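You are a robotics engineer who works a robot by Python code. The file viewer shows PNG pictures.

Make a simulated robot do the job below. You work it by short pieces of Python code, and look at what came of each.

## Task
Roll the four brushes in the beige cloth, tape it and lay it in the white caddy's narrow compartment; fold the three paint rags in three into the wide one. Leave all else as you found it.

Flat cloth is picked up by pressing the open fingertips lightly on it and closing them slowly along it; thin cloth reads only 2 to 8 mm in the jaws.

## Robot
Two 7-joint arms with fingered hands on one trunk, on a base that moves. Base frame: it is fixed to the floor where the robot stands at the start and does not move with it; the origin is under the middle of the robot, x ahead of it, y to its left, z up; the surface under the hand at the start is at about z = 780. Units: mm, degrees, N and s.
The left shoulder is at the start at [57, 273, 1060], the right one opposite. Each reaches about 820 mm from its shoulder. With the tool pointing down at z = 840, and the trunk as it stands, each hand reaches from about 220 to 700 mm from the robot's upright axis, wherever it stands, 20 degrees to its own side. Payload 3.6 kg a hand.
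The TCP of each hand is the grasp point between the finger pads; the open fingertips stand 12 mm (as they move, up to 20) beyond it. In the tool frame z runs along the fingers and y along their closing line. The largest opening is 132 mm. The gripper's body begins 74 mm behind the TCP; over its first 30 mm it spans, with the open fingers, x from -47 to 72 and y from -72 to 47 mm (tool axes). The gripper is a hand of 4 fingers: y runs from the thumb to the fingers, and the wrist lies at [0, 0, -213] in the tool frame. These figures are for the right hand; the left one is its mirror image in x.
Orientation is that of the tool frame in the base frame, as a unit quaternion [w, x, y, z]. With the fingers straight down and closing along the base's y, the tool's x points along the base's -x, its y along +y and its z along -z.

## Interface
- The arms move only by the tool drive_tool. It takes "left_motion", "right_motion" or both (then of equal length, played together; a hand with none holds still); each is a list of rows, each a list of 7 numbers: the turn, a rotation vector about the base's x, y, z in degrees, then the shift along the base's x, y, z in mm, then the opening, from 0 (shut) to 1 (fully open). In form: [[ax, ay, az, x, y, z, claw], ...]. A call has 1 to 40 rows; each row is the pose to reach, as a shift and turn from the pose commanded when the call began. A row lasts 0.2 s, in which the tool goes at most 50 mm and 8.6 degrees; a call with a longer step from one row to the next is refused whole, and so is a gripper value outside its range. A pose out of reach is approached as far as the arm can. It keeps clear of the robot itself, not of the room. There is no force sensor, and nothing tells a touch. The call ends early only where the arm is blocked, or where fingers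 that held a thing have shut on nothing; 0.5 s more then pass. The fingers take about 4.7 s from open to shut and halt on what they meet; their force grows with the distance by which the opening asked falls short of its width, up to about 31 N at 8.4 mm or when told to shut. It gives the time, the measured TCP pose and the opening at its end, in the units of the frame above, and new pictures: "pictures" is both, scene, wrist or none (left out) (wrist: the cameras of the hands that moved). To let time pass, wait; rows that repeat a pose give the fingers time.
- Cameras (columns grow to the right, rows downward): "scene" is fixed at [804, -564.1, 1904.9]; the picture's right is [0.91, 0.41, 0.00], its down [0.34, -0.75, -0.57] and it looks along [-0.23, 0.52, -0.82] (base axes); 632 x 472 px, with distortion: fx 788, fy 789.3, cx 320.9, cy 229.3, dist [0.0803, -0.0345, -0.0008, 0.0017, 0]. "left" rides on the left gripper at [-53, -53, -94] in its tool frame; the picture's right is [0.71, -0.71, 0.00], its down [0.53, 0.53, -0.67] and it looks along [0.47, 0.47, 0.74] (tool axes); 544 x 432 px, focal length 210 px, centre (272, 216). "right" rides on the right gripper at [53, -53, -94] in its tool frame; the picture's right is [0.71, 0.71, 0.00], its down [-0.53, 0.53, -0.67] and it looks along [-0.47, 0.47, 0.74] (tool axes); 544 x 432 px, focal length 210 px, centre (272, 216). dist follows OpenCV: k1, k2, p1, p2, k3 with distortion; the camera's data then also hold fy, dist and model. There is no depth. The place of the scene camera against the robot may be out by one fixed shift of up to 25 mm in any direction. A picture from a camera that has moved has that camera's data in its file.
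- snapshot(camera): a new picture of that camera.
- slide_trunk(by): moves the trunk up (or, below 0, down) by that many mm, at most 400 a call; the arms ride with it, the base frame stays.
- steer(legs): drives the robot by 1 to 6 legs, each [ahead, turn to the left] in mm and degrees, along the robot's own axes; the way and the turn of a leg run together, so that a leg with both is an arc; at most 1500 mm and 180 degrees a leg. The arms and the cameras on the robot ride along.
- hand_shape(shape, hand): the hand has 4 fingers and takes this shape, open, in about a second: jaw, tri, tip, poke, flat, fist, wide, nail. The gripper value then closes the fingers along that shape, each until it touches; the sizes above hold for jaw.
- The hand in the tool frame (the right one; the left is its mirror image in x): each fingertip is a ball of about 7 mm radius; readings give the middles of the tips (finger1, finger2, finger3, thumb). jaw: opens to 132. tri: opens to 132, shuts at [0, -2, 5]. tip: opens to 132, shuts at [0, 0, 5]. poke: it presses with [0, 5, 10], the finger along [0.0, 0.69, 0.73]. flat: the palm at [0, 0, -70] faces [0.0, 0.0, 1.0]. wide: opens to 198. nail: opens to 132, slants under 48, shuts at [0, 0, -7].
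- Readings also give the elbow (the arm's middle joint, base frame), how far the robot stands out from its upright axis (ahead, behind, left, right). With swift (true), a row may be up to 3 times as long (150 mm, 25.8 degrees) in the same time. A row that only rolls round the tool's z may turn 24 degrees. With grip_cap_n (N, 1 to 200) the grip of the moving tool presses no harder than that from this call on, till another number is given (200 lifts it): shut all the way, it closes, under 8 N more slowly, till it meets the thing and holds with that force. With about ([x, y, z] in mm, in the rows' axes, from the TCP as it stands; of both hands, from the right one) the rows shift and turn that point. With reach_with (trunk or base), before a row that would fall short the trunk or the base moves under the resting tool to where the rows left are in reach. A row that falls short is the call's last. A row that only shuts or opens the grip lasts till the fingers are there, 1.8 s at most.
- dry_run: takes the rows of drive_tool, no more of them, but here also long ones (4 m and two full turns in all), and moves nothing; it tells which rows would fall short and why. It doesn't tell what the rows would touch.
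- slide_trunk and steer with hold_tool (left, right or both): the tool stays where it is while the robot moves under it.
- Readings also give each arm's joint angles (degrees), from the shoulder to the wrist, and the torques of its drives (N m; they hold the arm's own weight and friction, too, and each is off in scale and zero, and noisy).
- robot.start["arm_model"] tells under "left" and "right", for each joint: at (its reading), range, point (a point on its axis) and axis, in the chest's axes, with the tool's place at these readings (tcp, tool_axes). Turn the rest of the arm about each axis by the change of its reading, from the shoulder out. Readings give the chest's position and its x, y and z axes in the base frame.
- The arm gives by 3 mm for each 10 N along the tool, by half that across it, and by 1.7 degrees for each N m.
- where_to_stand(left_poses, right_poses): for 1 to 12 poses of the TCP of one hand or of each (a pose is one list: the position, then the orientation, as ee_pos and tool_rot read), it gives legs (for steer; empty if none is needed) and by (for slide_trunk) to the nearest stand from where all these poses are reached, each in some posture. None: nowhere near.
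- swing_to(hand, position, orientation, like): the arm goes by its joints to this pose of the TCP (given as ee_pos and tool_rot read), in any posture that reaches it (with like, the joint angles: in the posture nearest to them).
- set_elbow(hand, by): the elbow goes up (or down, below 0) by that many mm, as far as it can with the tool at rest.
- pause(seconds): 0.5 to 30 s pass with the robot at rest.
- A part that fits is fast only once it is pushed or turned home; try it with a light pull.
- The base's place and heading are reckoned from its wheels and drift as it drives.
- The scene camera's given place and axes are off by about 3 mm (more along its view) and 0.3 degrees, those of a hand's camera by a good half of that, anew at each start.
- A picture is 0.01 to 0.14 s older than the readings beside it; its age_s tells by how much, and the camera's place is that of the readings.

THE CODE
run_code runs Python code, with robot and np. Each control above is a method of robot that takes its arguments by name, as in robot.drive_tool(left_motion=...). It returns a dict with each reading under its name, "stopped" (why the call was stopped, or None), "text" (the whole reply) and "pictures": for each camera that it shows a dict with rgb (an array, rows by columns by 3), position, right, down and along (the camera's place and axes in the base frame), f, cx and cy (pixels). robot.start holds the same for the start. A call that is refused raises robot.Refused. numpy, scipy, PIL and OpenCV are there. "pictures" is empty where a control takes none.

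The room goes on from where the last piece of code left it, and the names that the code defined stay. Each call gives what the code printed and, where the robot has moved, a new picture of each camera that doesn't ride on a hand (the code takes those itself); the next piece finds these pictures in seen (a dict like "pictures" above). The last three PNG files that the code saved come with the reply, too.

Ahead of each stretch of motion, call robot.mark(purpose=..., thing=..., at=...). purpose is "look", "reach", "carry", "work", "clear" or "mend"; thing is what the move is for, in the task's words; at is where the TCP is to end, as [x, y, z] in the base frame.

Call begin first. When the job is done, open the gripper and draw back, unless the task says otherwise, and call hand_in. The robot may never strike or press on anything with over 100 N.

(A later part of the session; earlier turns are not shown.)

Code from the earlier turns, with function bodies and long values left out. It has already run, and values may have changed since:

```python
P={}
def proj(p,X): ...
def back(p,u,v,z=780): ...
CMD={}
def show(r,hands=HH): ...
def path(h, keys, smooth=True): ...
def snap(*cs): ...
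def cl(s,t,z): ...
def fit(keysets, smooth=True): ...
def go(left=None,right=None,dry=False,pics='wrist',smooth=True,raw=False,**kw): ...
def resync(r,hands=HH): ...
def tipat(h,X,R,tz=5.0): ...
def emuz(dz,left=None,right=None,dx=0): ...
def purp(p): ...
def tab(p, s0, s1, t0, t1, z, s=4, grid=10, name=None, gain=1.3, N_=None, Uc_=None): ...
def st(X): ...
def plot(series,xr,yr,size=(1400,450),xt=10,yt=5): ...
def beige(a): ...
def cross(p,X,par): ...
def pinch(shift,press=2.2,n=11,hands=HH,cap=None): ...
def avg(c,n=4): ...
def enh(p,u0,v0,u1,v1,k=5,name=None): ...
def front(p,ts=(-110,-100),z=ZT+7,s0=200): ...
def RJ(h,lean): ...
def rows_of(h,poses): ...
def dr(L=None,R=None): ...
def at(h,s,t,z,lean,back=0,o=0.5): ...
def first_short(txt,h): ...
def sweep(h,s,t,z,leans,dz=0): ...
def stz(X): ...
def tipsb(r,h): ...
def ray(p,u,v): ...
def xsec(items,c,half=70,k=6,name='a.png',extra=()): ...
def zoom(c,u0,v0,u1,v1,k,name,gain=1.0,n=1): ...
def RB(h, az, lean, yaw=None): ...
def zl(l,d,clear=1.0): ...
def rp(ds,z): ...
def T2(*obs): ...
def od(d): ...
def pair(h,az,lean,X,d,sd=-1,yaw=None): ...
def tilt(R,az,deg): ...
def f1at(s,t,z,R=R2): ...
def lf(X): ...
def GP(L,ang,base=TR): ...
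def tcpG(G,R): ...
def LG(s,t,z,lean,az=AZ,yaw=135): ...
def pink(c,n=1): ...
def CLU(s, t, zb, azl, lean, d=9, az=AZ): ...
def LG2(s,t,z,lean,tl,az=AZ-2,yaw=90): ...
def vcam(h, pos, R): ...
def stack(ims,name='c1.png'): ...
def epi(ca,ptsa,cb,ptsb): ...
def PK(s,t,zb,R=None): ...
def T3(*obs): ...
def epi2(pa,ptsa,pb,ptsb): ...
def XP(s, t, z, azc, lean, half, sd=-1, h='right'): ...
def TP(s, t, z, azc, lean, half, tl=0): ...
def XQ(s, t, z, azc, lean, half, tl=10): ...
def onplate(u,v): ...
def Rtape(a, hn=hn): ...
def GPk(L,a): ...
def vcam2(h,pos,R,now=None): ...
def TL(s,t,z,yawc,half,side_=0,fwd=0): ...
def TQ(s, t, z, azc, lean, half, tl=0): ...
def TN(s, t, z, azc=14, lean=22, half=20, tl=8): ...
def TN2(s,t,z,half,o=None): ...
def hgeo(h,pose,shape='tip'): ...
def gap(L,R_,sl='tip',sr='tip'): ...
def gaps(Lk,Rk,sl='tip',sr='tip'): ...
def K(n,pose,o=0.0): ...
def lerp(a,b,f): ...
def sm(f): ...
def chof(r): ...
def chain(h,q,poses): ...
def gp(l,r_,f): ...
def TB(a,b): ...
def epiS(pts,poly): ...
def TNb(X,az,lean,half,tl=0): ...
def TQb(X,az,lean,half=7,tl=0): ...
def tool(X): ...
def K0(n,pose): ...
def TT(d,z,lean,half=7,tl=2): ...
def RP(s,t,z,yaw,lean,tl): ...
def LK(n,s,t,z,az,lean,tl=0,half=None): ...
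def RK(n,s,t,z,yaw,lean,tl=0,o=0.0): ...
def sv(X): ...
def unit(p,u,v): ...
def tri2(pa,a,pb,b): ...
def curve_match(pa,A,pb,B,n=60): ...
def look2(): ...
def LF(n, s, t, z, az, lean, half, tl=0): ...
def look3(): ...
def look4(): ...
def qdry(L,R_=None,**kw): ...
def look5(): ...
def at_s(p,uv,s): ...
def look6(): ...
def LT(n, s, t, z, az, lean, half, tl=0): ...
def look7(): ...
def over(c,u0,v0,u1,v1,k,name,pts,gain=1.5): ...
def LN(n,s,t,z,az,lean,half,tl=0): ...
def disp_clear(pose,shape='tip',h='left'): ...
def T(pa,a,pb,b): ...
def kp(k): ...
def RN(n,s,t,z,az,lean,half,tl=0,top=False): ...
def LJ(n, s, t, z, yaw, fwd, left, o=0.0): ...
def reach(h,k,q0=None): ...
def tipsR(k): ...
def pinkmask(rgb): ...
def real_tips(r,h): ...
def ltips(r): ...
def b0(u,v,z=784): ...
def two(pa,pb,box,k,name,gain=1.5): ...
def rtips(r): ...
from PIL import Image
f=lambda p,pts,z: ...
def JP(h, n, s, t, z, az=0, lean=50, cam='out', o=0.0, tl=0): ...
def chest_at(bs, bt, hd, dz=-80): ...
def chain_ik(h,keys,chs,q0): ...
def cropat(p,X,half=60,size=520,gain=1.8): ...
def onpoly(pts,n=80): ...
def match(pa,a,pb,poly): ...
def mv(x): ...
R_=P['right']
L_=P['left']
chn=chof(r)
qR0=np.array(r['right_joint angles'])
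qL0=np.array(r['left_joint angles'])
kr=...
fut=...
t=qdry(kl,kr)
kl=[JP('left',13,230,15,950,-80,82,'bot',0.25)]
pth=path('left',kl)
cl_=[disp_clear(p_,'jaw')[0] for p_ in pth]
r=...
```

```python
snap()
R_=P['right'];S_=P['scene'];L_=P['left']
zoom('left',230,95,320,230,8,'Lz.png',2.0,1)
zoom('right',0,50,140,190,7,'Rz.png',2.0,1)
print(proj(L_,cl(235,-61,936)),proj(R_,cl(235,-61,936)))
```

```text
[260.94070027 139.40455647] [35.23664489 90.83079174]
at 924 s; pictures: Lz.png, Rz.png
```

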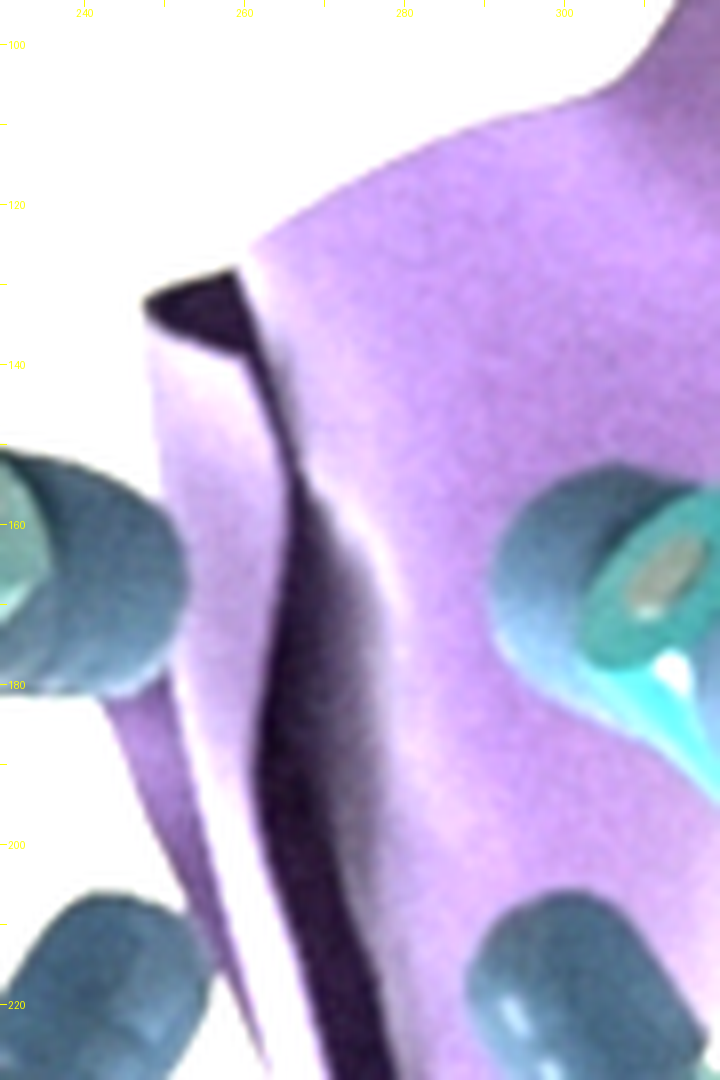

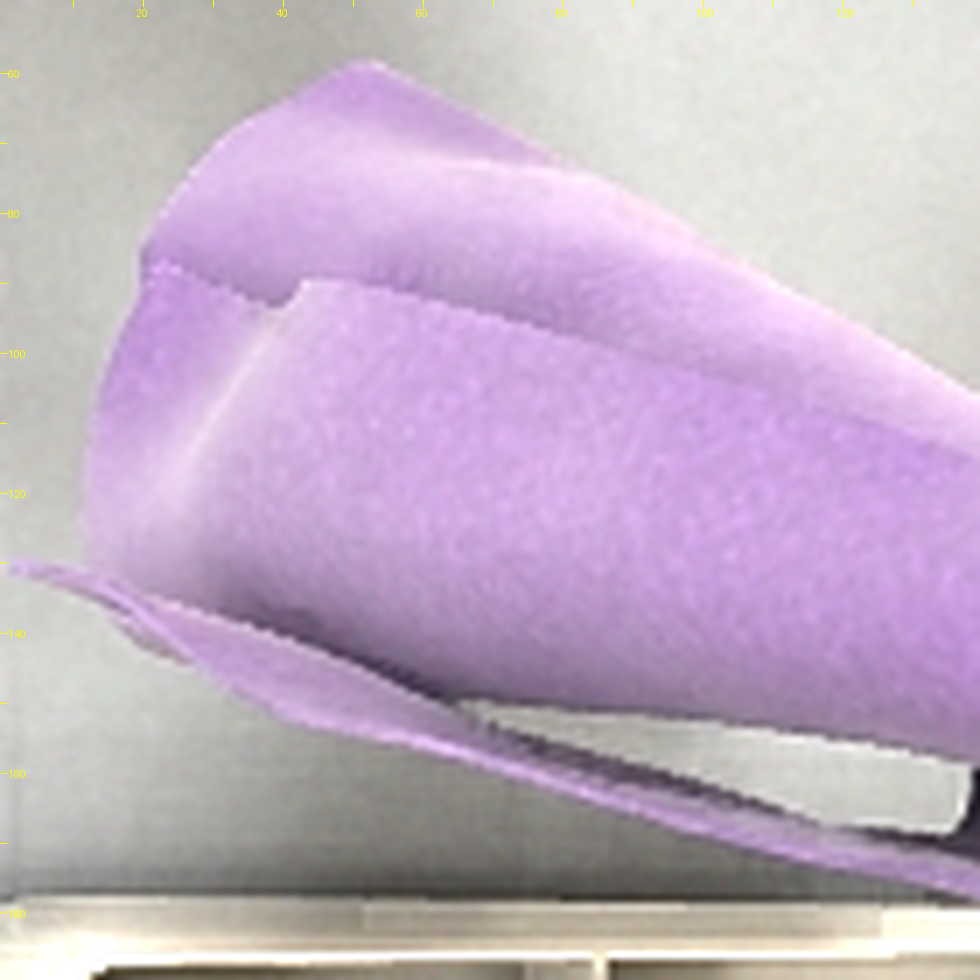

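```python
edge=[(22,86),(39,93.5),(43,89.5),(55,90),(80,97),(110,106),(140,115)]
for a in ((260,139),(263,148),(265.5,156),(264,170),(261.5,185),(262,198),(266,212)): print('edge',a,match(L_,a,R_,edge))
fold=[(20,86),(14,105),(12,125),(28,136),(60,148),(100,152),(138,158)]
for a in ((247,133),(249,150),(251,180),(255,200)): print('fold',a,match(L_,a,R_,fold))
print('Cb',T(S_,(346.5,289),R_,(1,130.5)),proj(L_,cl(*T(S_,(346.5,289),R_,(1,130.5))[0])))
print('fold low',T(S_,(358,316),L_,(248,132)),T(S_,(362,317),L_,(255,129)))
hem=[(20,86),(25,75),(35,66),(52,58)]
for a in ((262,124),(275,116),(290,110),(305,106)): print('hem',a,match(L_,a,R_,hem))
```

```text
edge (260, 139) (array([234.2, -61.6, 935.7]), np.float64(0.2))
edge (263, 148) (array([236.6, -59.7, 943. ]), np.float64(0.3))
edge (265.5, 156) (array([238.3, -57.4, 949.3]), np.float64(0.2))
edge (264, 170) (array([236.5, -56.8, 961.8]), np.float64(0.1))
edge (261.5, 185) (array([233.8, -56.4, 976.3]), np.float64(0.1))
edge (262, 198) (array([234.1, -56.2, 990.2]), np.float64(0.3))
edge (266, 212) (array([ 237.7,  -56.2, 1006.8]), np.float64(0.1))
fold (247, 133) (array([224.2, -72.8, 933. ]), np.float64(0.1))
fold (249, 150) (array([224.3, -60.5, 944.3]), np.float64(0.0))
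fold (251, 180) (array([227.2, -96. , 988.4]), np.float64(0.4))
fold (255, 200) (array([ 230.1,  -93.5, 1012.9]), np.float64(0.3))
Cb (array([210.7, -92.2, 970.4]), np.float64(6.6)) [234.81392336 166.75754835]
fold low (array([ 232.2, -109.9,  939.9]), np.float64(8.9)) (array([ 238.6, -108.4,  937.1]), np.float64(7.0))
hem (262, 124) (array([234.5, -48.5, 921.5]), np.float64(0.0))
hem (275, 116) (array([242.7, -39. , 914.7]), np.float64(0.0))
hem (290, 110) (array([251.5, -30.9, 910. ]), np.float64(0.0))
hem (305, 106) (array([257.8, -27. , 906.3]), np.float64(5.5))
at 924 s; pictures: none, as the robot has not moved
```

```python
kl=[JP('left',4,226,-25,988,-88,86,'bot',0.18),JP('left',6,229,-71,985,-92,88,'bot',0.18)]
t=qdry(kl,None); print(t[:100])
if t.startswith('every'):
    r=go(kl,None,pics='none')
    print([np.round(sv(x),1) for x in ltips(r)])
    snap()
    zoom('left',200,90,360,260,6,'Lz.png',1.8,1)
    zoom('right',0,30,200,190,5,'Rz.png',2.0,1)
```

```text
every row is in reach
left fingertips at the last pose, as now bent (base frame): [[633.0, -36.0, 96
t 926.3 stopped None
left pos [650.  -28.7 984.6] d [ 0.9  0.  -0.6] rot err [-0.4  0.1  0.1] w 23.0 q [ 96.  35. -70.  78.  -7.  33.  54.] tq [14.9, 4.26, 5.94, -0.24, 0.42, -0.1, 0.09]
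   tips [[-18.6, -0.5, 4.7], [0.2, 17.6, 4.5], [18.8, 0.7, 5.4], [0.4, -19.5, 5.3]]
[array([217.1, -70. , 971. ]), array([217.6, -70.5, 997.1]), array([242.7, -72.3, 998.2]), array([243.9, -71.4, 970.9])]
at 927 s; pictures: scene, Lz.png, Rz.png
```

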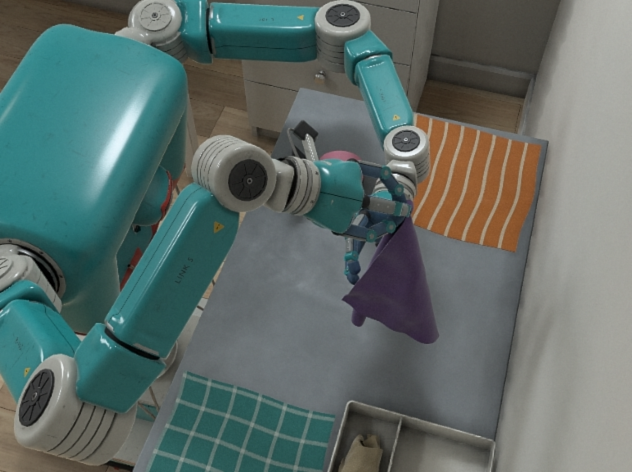

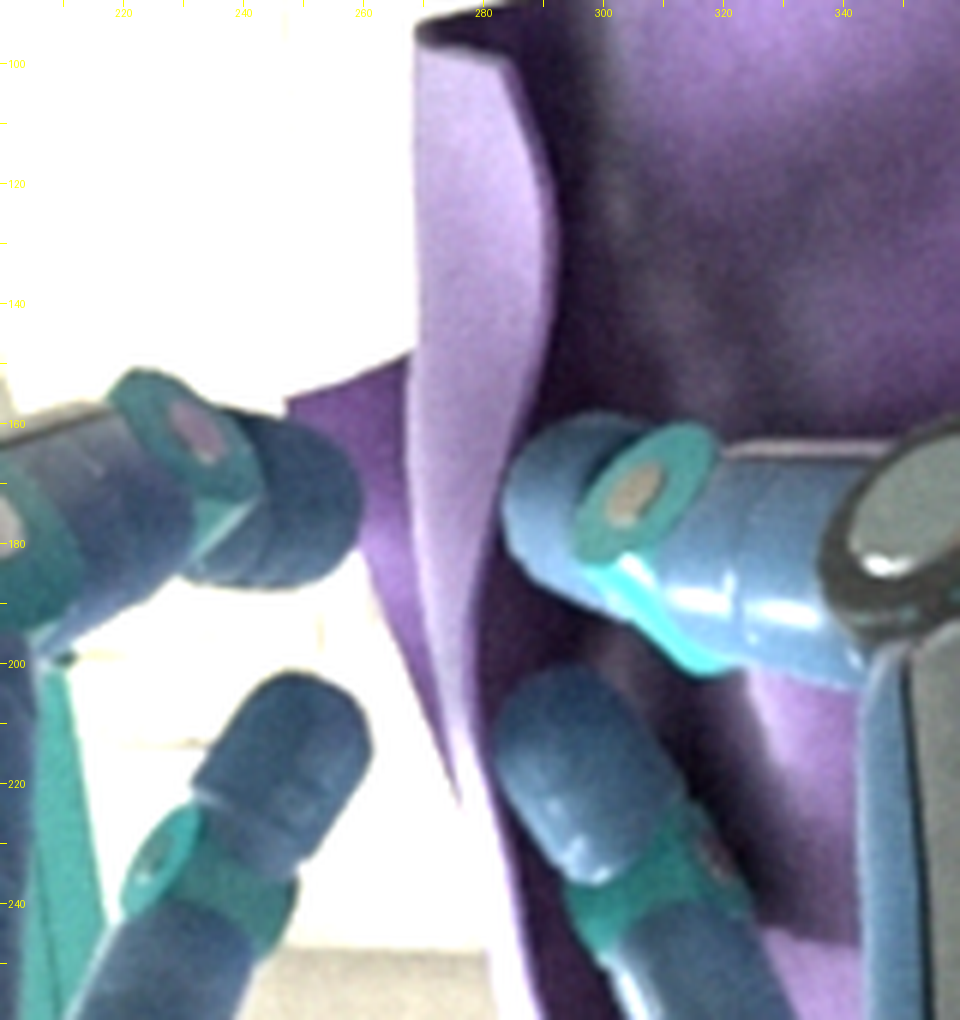

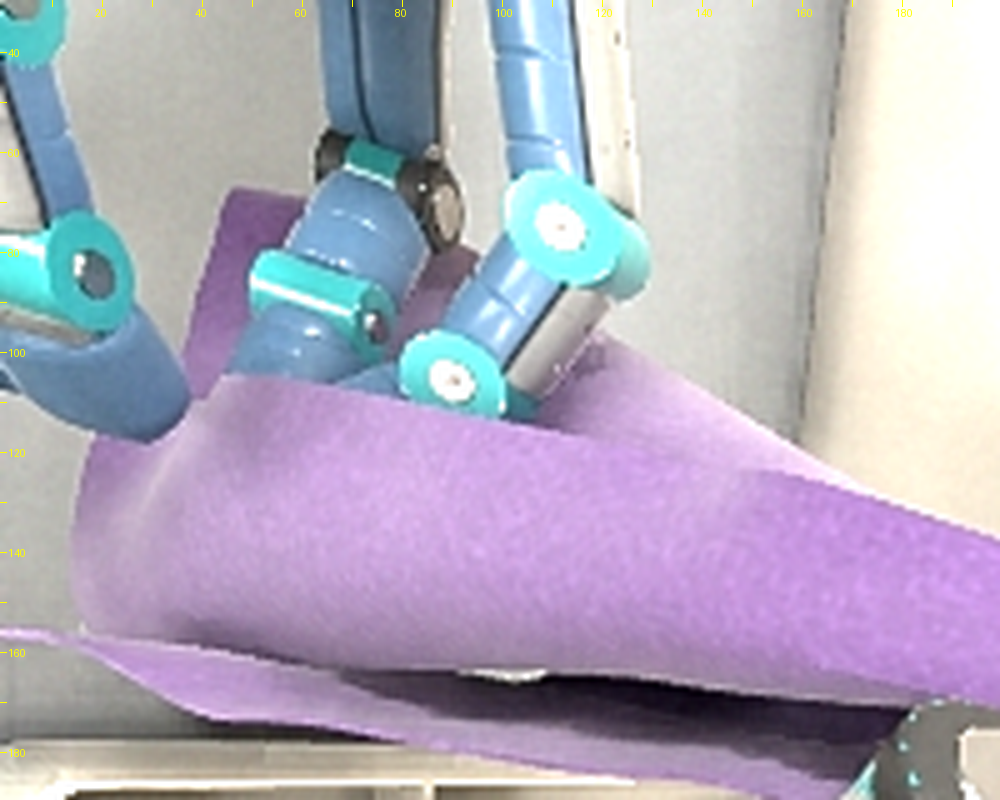

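```python
R_=P['right'];L_=P['left']
edge=[(20,104),(39,109),(45,104.5),(65,106),(105,115),(157,124),(200,137)]
for a in ((284,99),(291,122),(290,148),(283,172),(278,198),(280,220)): print('edge',a,match(L_,a,R_,edge))
```

```text
edge (284, 99) (array([235.3, -75.1, 934.5]), np.float64(0.5))
edge (291, 122) (array([238.3, -70.6, 942.8]), np.float64(0.3))
edge (290, 148) (array([238.8, -68.6, 954.3]), np.float64(0.2))
edge (283, 172) (array([236. , -67.8, 966.9]), np.float64(0.6))
edge (278, 198) (array([233.8, -66.7, 982.7]), np.float64(0.5))
edge (280, 220) (array([235.3, -65.2, 997.9]), np.float64(0.4))
at 927 s; pictures: none, as the robot has not moved
```

```python
kl=[JP('left',5,232,-76,975,-78,88,'bot',0.12),JP('left',5,234,-84,953,-72,88,'bot',0.11)]
t=qdry(kl,None); print(t[:100])
if t.startswith('every'):
    r=go(kl,None,pics='none')
    print([np.round(sv(x),1) for x in ltips(r)])
    snap()
    zoom('left',200,90,360,260,6,'Lz.png',1.8,1)
    zoom('right',0,30,200,190,5,'Rz.png',2.0,1)
```

```text
every row is in reach
left fingertips at the last pose, as now bent (base frame): [[644.0, -51.0, 93
t 929.4 stopped None
left pos [654.1 -41.3 951.7] d [ 0.3  0.2 -1.5] rot err [ 0.   0.1 -0.2] w 14.8 q [ 95.  38. -75.  96.  -8.  -2.  55.] tq [14.83, 3.33, 6.38, -0.24, 0.04, -0.07, 0.1]
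   tips [[-13.9, 0.4, 4.7], [0.3, 13.9, 4.3], [13.8, -0.3, 4.7], [0.3, -14.1, 4.2]]
[array([224.4, -86.3, 942. ]), array([225. , -86.4, 961.6]), array([243.8, -80.8, 961.1]), array([243.6, -79.6, 941.8])]
at 930 s; pictures: scene, Lz.png, Rz.png
```

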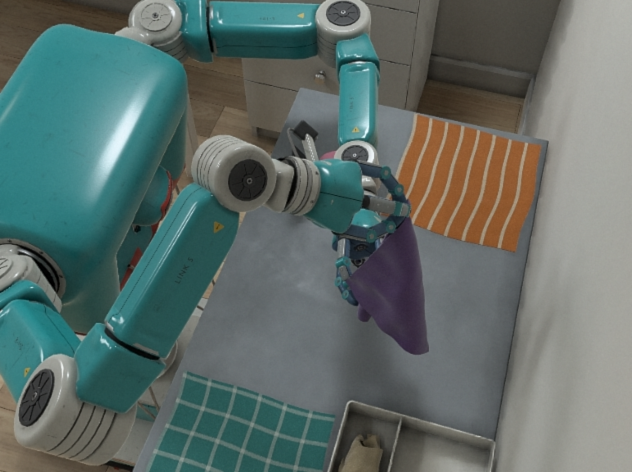

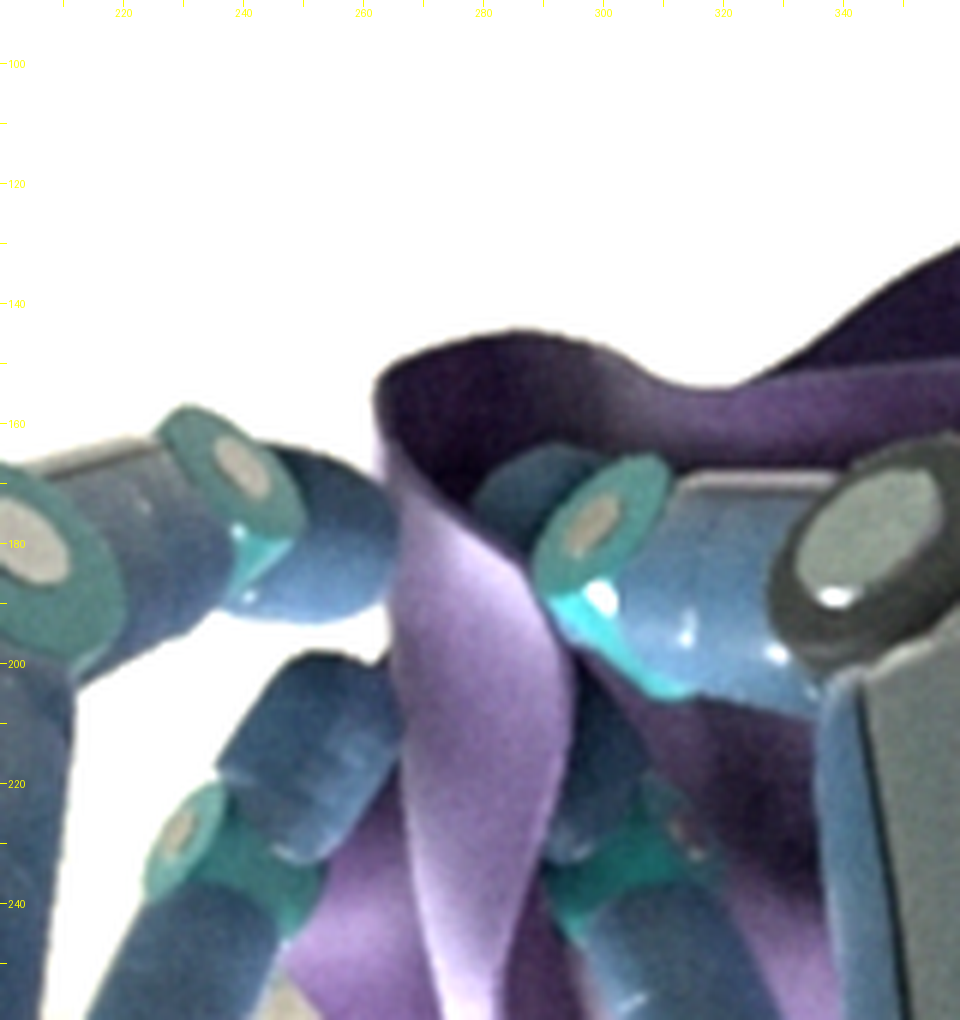

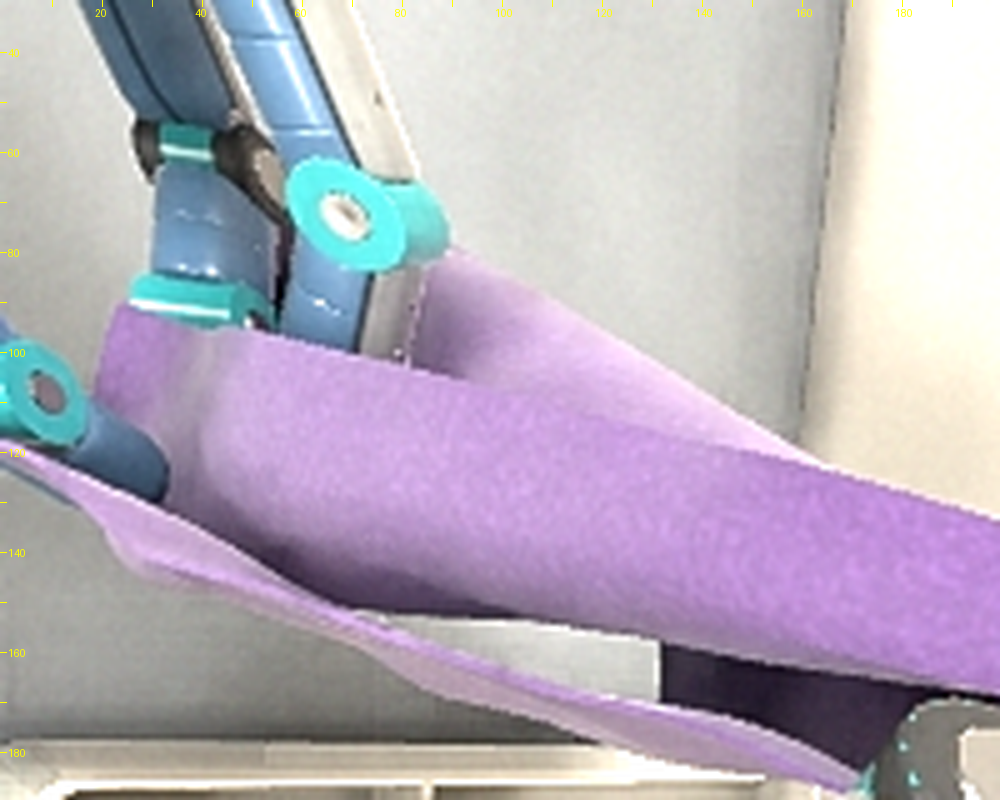

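```python
kl=[JP('left',4,234,-81,953,-72,88,'bot',0.0),JP('left',2,234,-81,953,-72,88,'bot',0.0)]
r=go(kl,None,pics='none',grip_cap_n=15)
snap()
zoom('left',200,90,360,260,6,'Lz.png',1.8,1)
zoom('right',0,30,200,190,5,'Rz.png',2.0,1)
show(r,('right',))
```

```text
t 932.9 stopped None
left pos [653.9 -38.5 952.5] d [ 0.4  0.1 -0.7] rot err [ 0.   0.1 -0.2] w 10.5 q [ 95.  38. -75.  96.  -8.  -2.  55.] tq [14.63, 4.07, 6.22, -0.21, 0.07, -0.12, 0.17]
   tips [[-7.4, -0.6, 3.6], [0.1, 8.7, 3.3], [8.3, -0.2, 3.6], [-0.1, -8.7, 2.6]]
t 932.9 stopped None
right pos [ 683.4  -40.9 1168.3] d [0.5 0.3 0.7] rot err [-0.1  0.2  0. ] w 10.9 q [122.  66. -60.  96.  88. -73.  84.] tq [13.5, 2.56, 3.03, -1.61, -0.28, 0.41, 0.03]
   tips [[6.5, -0.1, 2.3], [0.0, 7.5, 3.7], [-7.0, 0.2, 3.2], [-0.1, -4.6, 1.1]]
at 933 s; pictures: scene, Lz.png, Rz.png
```

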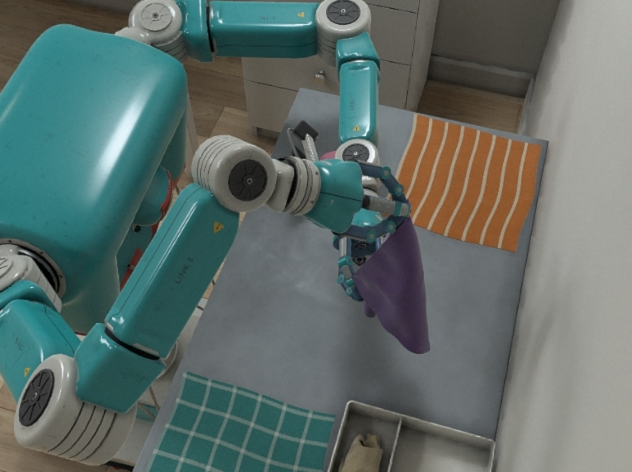

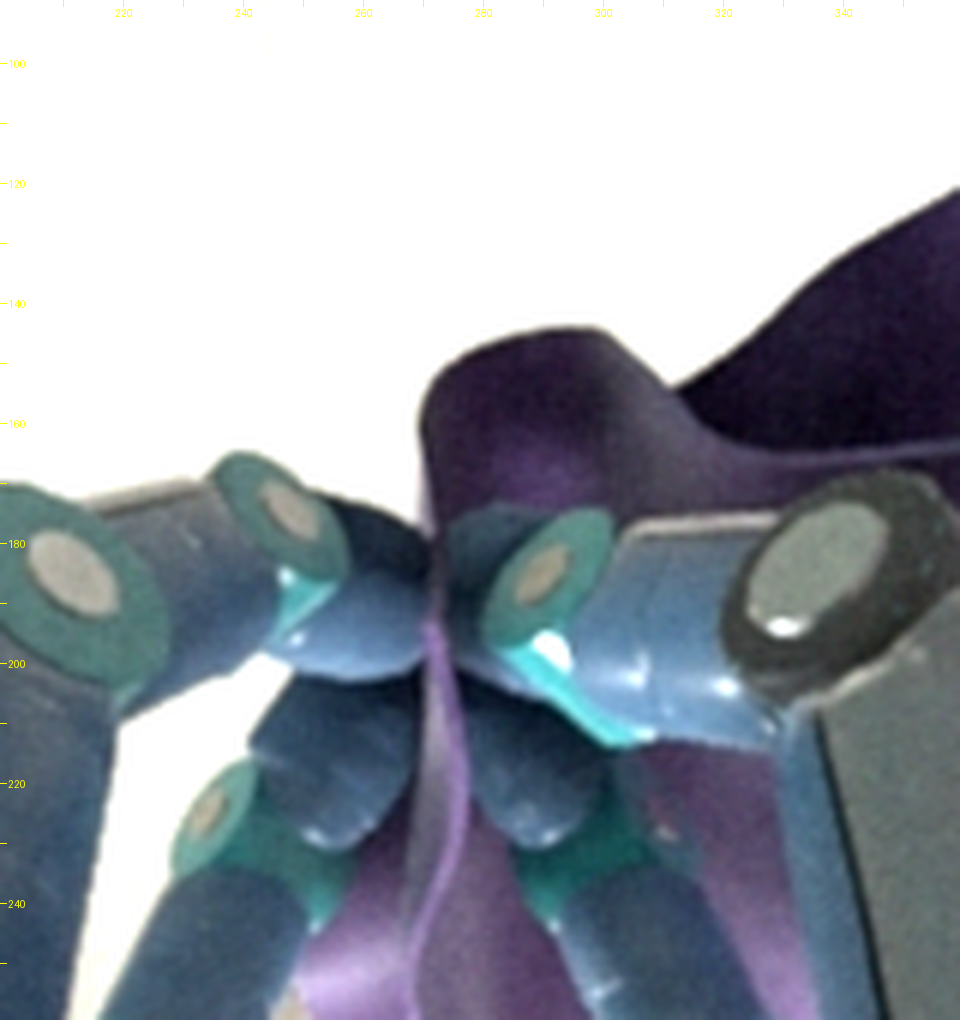

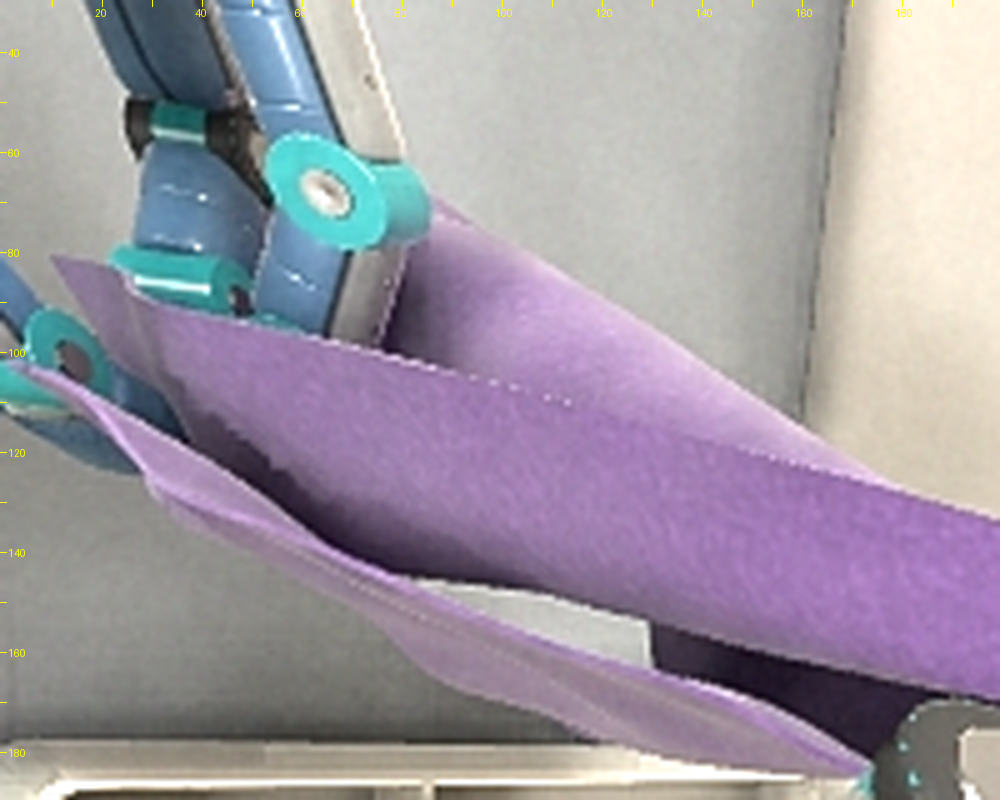

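```python
def pairkeys(seq):
    KL=[];KR=[]
    for n,mid,ang,D,ol,or_ in seq:
        mid=np.array(mid,float); a=np.radians(ang); ds=ol[3]
        d=np.array([ds,np.sin(a)*np.sqrt(D*D-ds*ds),-np.cos(a)*np.sqrt(D*D-ds*ds)])/2
        KL.append(JP('left',n,*(mid+d),ol[0],ol[1],ol[2],0.0,tl=ol[4])); KR.append(JP('right',n,*(mid-d),or_[0],or_[1],or_[2],0.0))
    return KL,KR
KL,KR=pairkeys([(5,(250,-70,1058),28,206,(-72,74,'bot',-22,0),(33,58,'in')),
                (5,(252,-55,1060),60,205,(-55,58,'bot',-10,-35),(36,58,'in')),
                (6,(255,-40,1062),90,206,(-35,58,'out',0,0),(38,58,'in'))])
for a,b in zip(KL[:-1],KL[1:]): print(np.degrees((a[2]*b[2].inv()).magnitude()))
print(np.degrees((JP('left',1,0,0,0,-55,58,'bot',0,-35)[2]*JP('left',1,0,0,0,-55,58,'out')[2].inv()).magnitude()),np.degrees((JP('left',1,0,0,0,-55,58,'bot',0,35)[2]*JP('left',1,0,0,0,-55,58,'out')[2].inv()).magnitude()))
```

```text
47.308471542470286
115.12817318384305
125.00000000000001 55.00000000000003
at 933 s; pictures: none, as the robot has not moved
```

```python
KL,KR=pairkeys([(6,(250,-70,1058),28,206,(-70,74,'bot',-22,15),(33,58,'in')),
                (6,(252,-55,1060),60,205,(-55,60,'bot',-10,50),(36,58,'in')),
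                (7,(255,-40,1062),90,206,(-38,58,'out',0,0),(38,58,'in'))])
pl_=path('left',KL); pr_=path('right',KR)
print([round(float(np.linalg.norm((a[0]+a[1].apply([0,0,5]))-(b[0]+b[1].apply([0,0,5]))))) for a,b in zip(pl_,pr_)])
print(min(gap(a,b,'jaw','jaw')[0] for a,b in zip(pl_,pr_)))
t=qdry(KL,KR); print(t[:200])
if t.startswith('every'):
    robot.mark(purpose='work',thing='spread the purple rag',at=[float(x) for x in KL[-1][1]])
    r=go(KL,KR,pics='none')
    robot.pause(seconds=1.5)
    snap()
    Image.fromarray(np.clip(P['right']['rgb']*1.5,0,255).astype('uint8')).resize((1088,864),Image.LANCZOS).save('R.png')
    Image.fromarray(np.clip(P['left']['rgb']*1.3,0,255).astype('uint8')).resize((1088,864),Image.LANCZOS).save('L.png')
    zoom('scene',310,140,480,400,4,'Sz.png',2.0,1)
```

```text
[213, 211, 209, 207, 206, 206, 206, 205, 205, 206, 206, 205, 203, 203, 202, 203, 204, 205, 206]
161.7
every row is in reach
left fingertips at the last pose, as now bent (base frame): [[660.0, 110.0, 1058.0], [653.0, 99.0, 1057.0], [659.0, 97.0, 1067.0], [665.0, 106.0, 1067.0]]
right fingertips at the
t 937.9 stopped None
left pos [ 657.1  104.7 1064.8] d [0.3 0.1 0.2] rot err [-0.2 -0.2 -0.1] w 10.5 q [ 166.   43. -138.  101.  -24.   10.   48.] tq [9.35, 1.55, 1.96, -5.1, 0.13, -0.56, 0.13]
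   tips [[-7.4, -0.6, 3.6], [-0.3, 8.6, 3.2], [8.3, -0.2, 3.6], [0.3, -6.9, 3.4]]
right pos [ 681.1 -105.2 1064.9] d [0.8 0.2 0.3] rot err [ 0.1  0.2 -0.3] w 10.9 q [104.  84. -57. 113.  93. -56.  74.] tq [12.3, 2.68, 3.73, -2.04, -0.12, 0.36, 0.0]
   tips [[6.5, -0.1, 2.3], [0.0, 7.5, 3.7], [-7.0, 0.2, 3.2], [-0.1, -4.6, 1.1]]
at 939 s; pictures: scene, R.png, L.png, Sz.png
```

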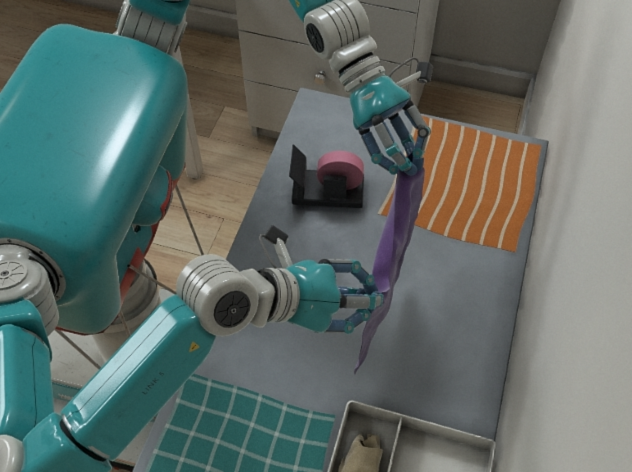

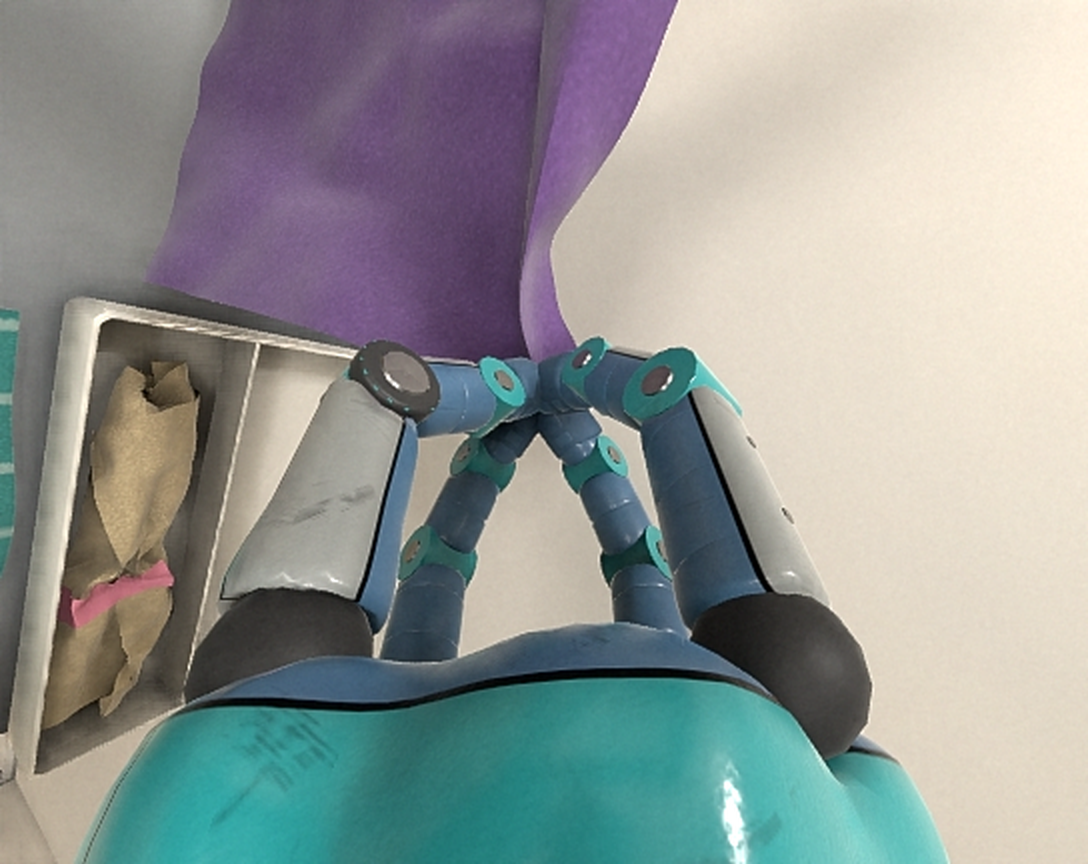

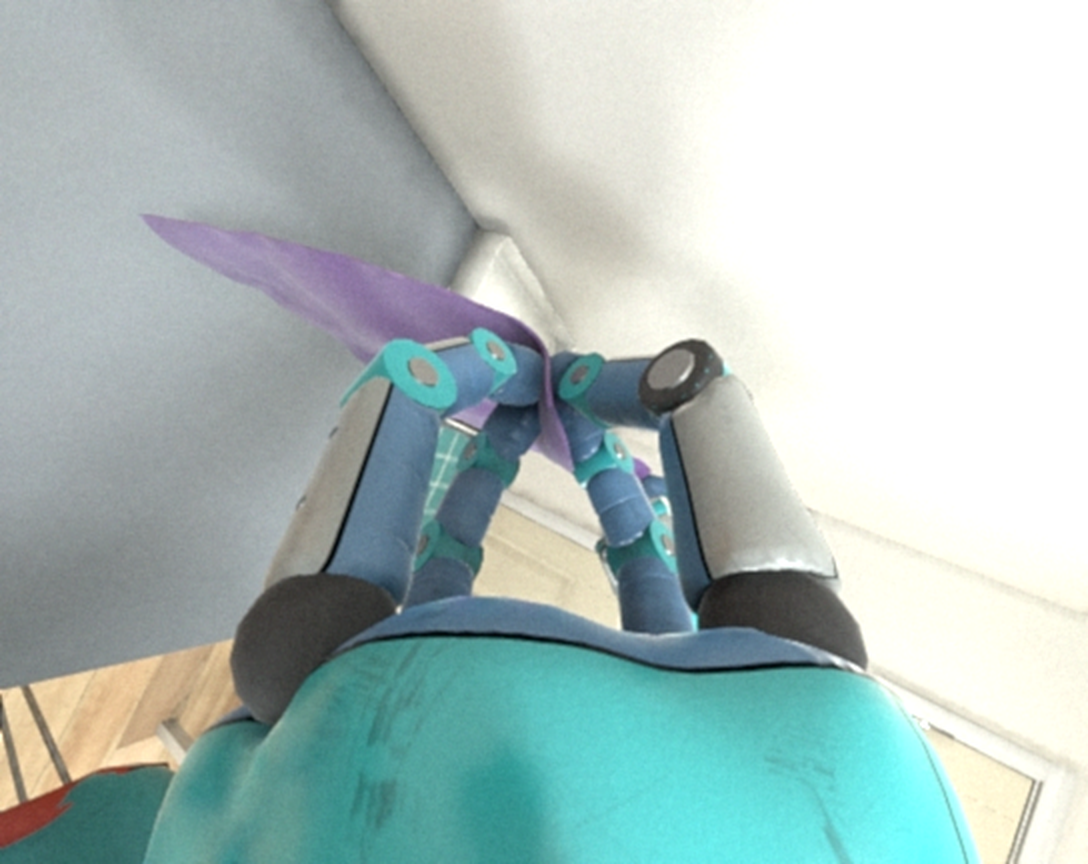

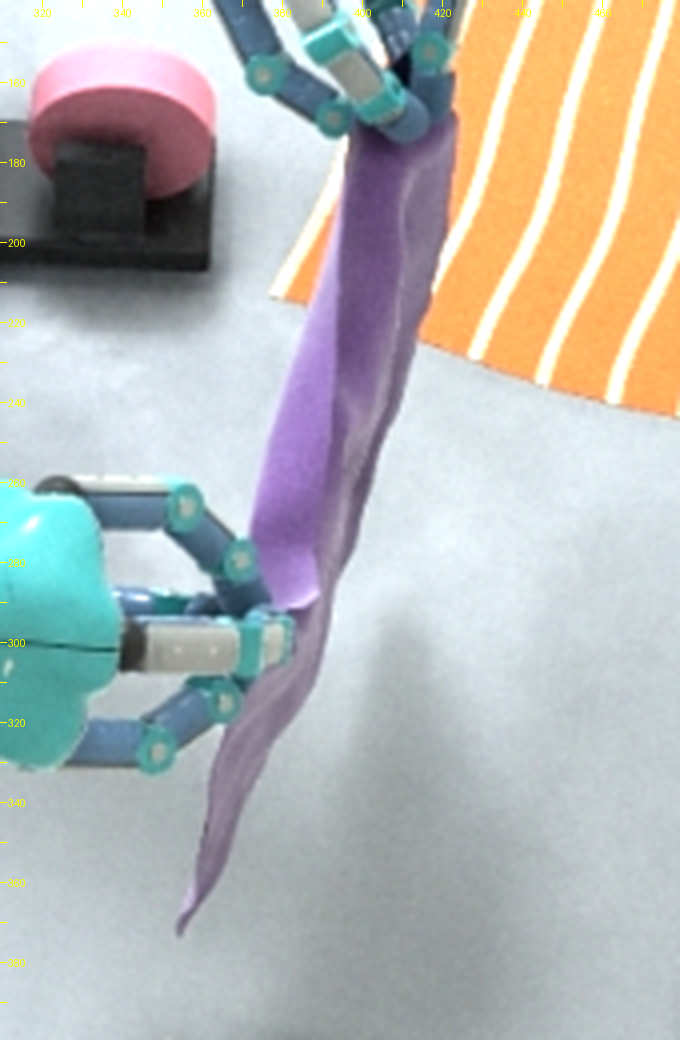

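```python
snap()
R_=P['right'];S_=P['scene'];L_=P['left']
zoom('left',50,80,350,260,4,'Lz.png',1.6,1)
zoom('right',50,0,360,220,4,'Rz.png',1.8,1)
zoom('scene',340,150,440,390,5,'Sz.png',2.0,1)
```

```text
at 939 s; pictures: Lz.png, Rz.png, Sz.png
```

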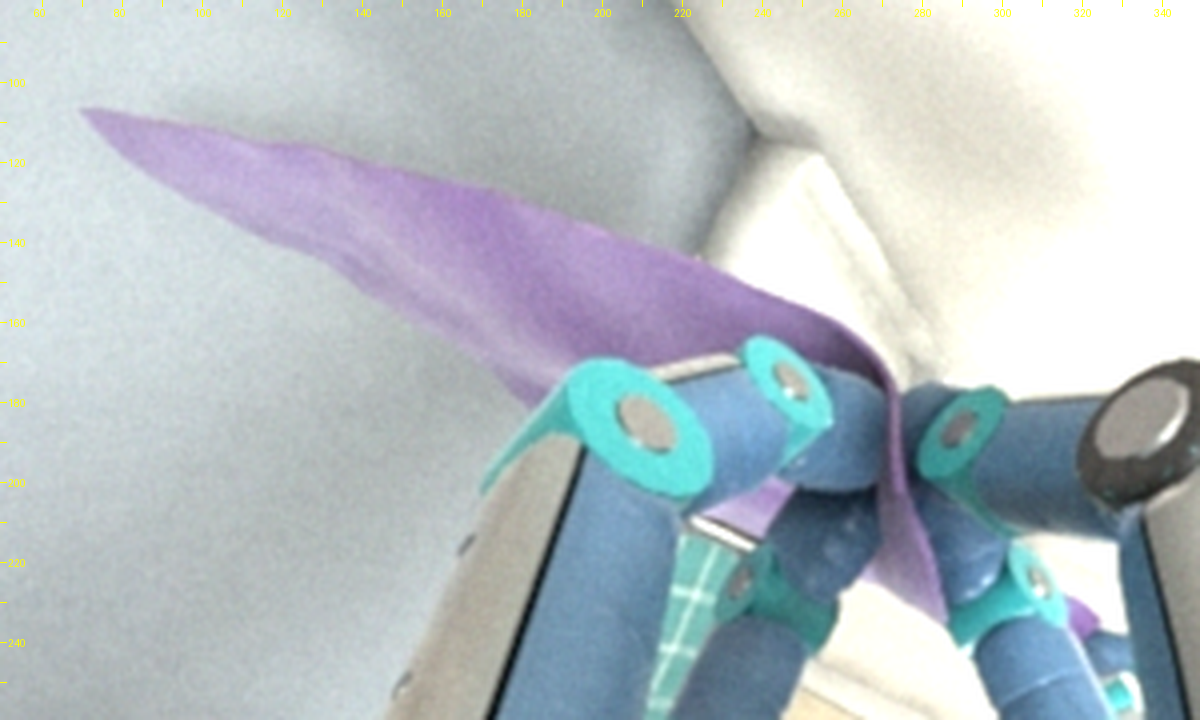

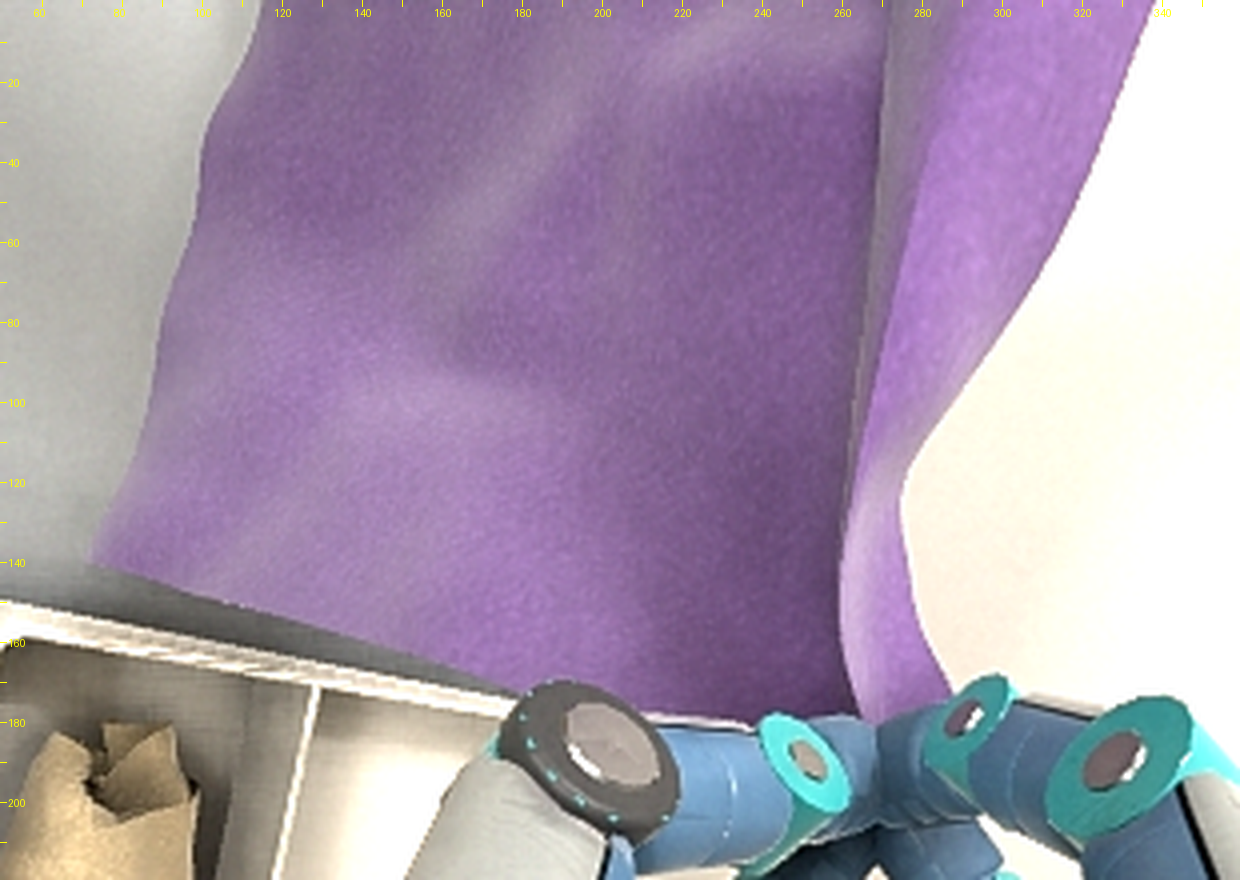

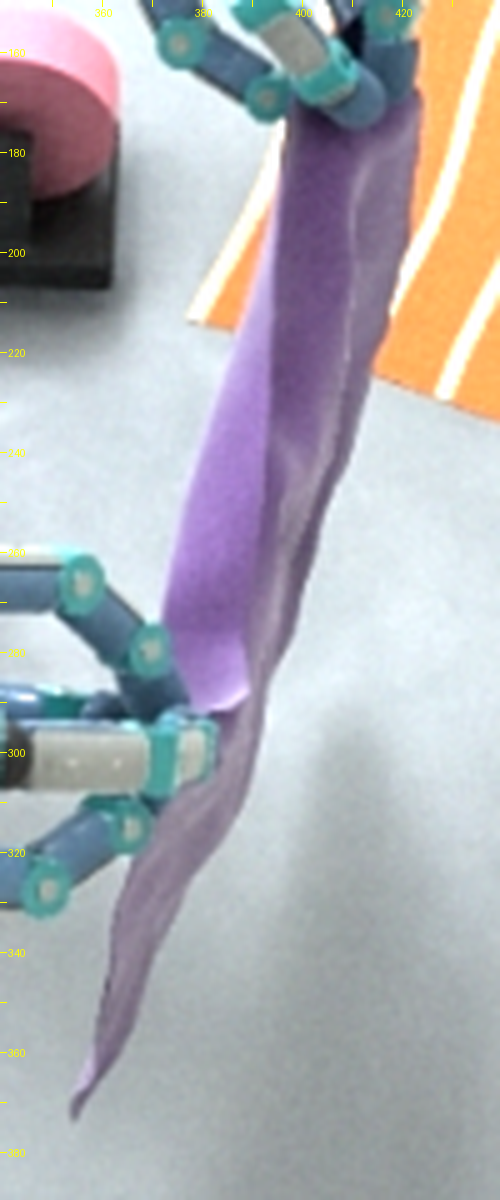

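```python
print('BR',T(S_,(354,373),R_,(71,140)))
sil=[(424,169),(421,205),(413,228),(408,248),(400,272),(392,293),(389,310),(375,330),(364,356),(354,373)]
print('BL',match(L_,(69,107),S_,sil))
for a in ((115,0),(100,35),(97,60),(88,95),(80,122)): print('hem',a,match(R_,a,S_,sil))
print('top R corner',[T(S_,(389,288),R_,b) for b in ((288,174),(276,130),(283,105))],T(S_,(389,288),L_,(324,236)))
top=[(389,288),(387,277),(393,255),(394,225),(395,195),(397,170)]
for a in ((337,0),(320,45),(300,85),(276,120),(280,155)): print('top',a,match(R_,a,S_,top))
print('TL corner',np.round(sv(back(L_,274,201,1075))),np.round(sv(back(L_,274,201,1070))))
```

```text
BR (array([ 245. , -157.4,  855.3]), np.float64(5.2))
BL (array([267.5,  73.1, 823.1]), np.float64(0.0))
hem (115, 0) (array([266.6, -17.9, 828.6]), np.float64(1.4))
hem (100, 35) (array([259.4, -55.7, 830.8]), np.float64(0.7))
hem (97, 60) (array([256.1, -80.2, 842.8]), np.float64(1.3))
hem (88, 95) (array([ 253.1, -113.8,  846.4]), np.float64(1.8))
hem (80, 122) (array([ 249.1, -140.8,  850. ]), np.float64(0.4))
top R corner [(array([ 275.7, -126.2, 1059.7]), np.float64(3.3)), (array([ 274.3, -106.4, 1038.2]), np.float64(9.1)), (array([ 273. ,  -96.6, 1035.1]), np.float64(22.8))] (array([ 271.3, -130.9, 1070. ]), np.float64(10.7))
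top (337, 0) (array([ 259.7,  -35.9, 1059.9]), np.float64(0.3))
top (320, 45) (array([ 264.2,  -54.9, 1056.7]), np.float64(0.8))
top (300, 85) (array([ 268. ,  -75.6, 1050.5]), np.float64(0.2))
top (276, 120) (array([ 268. ,  -98. , 1042.2]), np.float64(0.5))
top (280, 155) (array([ 275. , -117.6, 1048.9]), np.float64(0.6))
TL corner [ 250.   88. 1075.] [ 252.   77. 1070.]
at 939 s; pictures: none, as the robot has not moved
```

```python
def lay(n,s,z,ang,azl,azr,ll,lr):
    d=30*np.array([np.sin(np.radians(ang)),-np.cos(np.radians(ang))])
    return JP('left',n,s,63,z,azl,ll,'out',0.0),JP('right',n,s+d[0],-144,z+d[1],azr,lr,'in',0.0)
seq=[lay(4,285,1040,0,-38,40,58,55),lay(5,235,975,20,-40,45,52,50),lay(5,165,905,45,-42,55,42,42),lay(5,100,858,70,-45,65,32,32),lay(4,62,838,80,-48,72,28,26)]
KL=[a for a,b in seq];KR=[b for a,b in seq]
print([disp_clear(p_,'jaw')[0] for p_ in path('left',KL)][8:])
chn=chof(r)
print(chain_ik('left',KL,[chn]*5,r['left_joint angles'])); print(chain_ik('right',KR,[chn]*5,r['right_joint angles']))
t=qdry(KL,KR); print(t[:300])
```

```text
[np.float64(101.8), np.float64(86.7), np.float64(71.3), np.float64(57.4), np.float64(46.3), np.float64(37.2), np.float64(29.7), np.float64(23.4), np.float64(18.6), np.float64(15.6), np.float64(14.3), np.float64(13.7), np.float64(12.9), np.float64(12.8), np.float64(12.6)]
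[(0.0, [159, 41, -137, 96, -25, 8, 46], 9, [-84, 337, 1246]), (0.0, [162, 39, -141, 109, -25, 3, 47], 6, [-95, 326, 1254]), (0.0, [166, 34, -143, 120, -23, 0, 49], 4, [-108, 296, 1262]), (0.2, [168, 30, -141, 128, -22, 2, 51], 2, [-117, 271, 1265]), (0.3, [168, 29, -138, 132, -55, 3, 84], 2, [-118, 265, 1265])]
[(0.1, [98, 81, -60, 109, 92, -52, 67], 34, [-21, -479, 1054]), (0.1, [93, 85, -61, 118, 93, -49, 65], 25, [-38, -496, 1042]), (0.0, [88, 88, -63, 127, 99, -49, 56], 17, [-53, -508, 1033]), (0.2, [88, 88, -64, 132, 103, -56, 49], 11, [-51, -507, 1033]), (0.0, [89, 87, -65, 136, 104, -61, 47], 7, [-46, -503, 1034])]
every row is in reach
left fingertips at the last pose, as now bent (base frame): [[468.0, 89.0, 836.0], [461.0, 80.0, 836.0], [468.0, 74.0, 842.0], [475.0, 82.0, 841.0]]
right fingertips at the last pose, as now bent (base frame): [[518.0, -118.0, 838.0], [528.0, -118.0, 837.0], [525.0, -127.0, 833
at 939 s; pictures: scene
```

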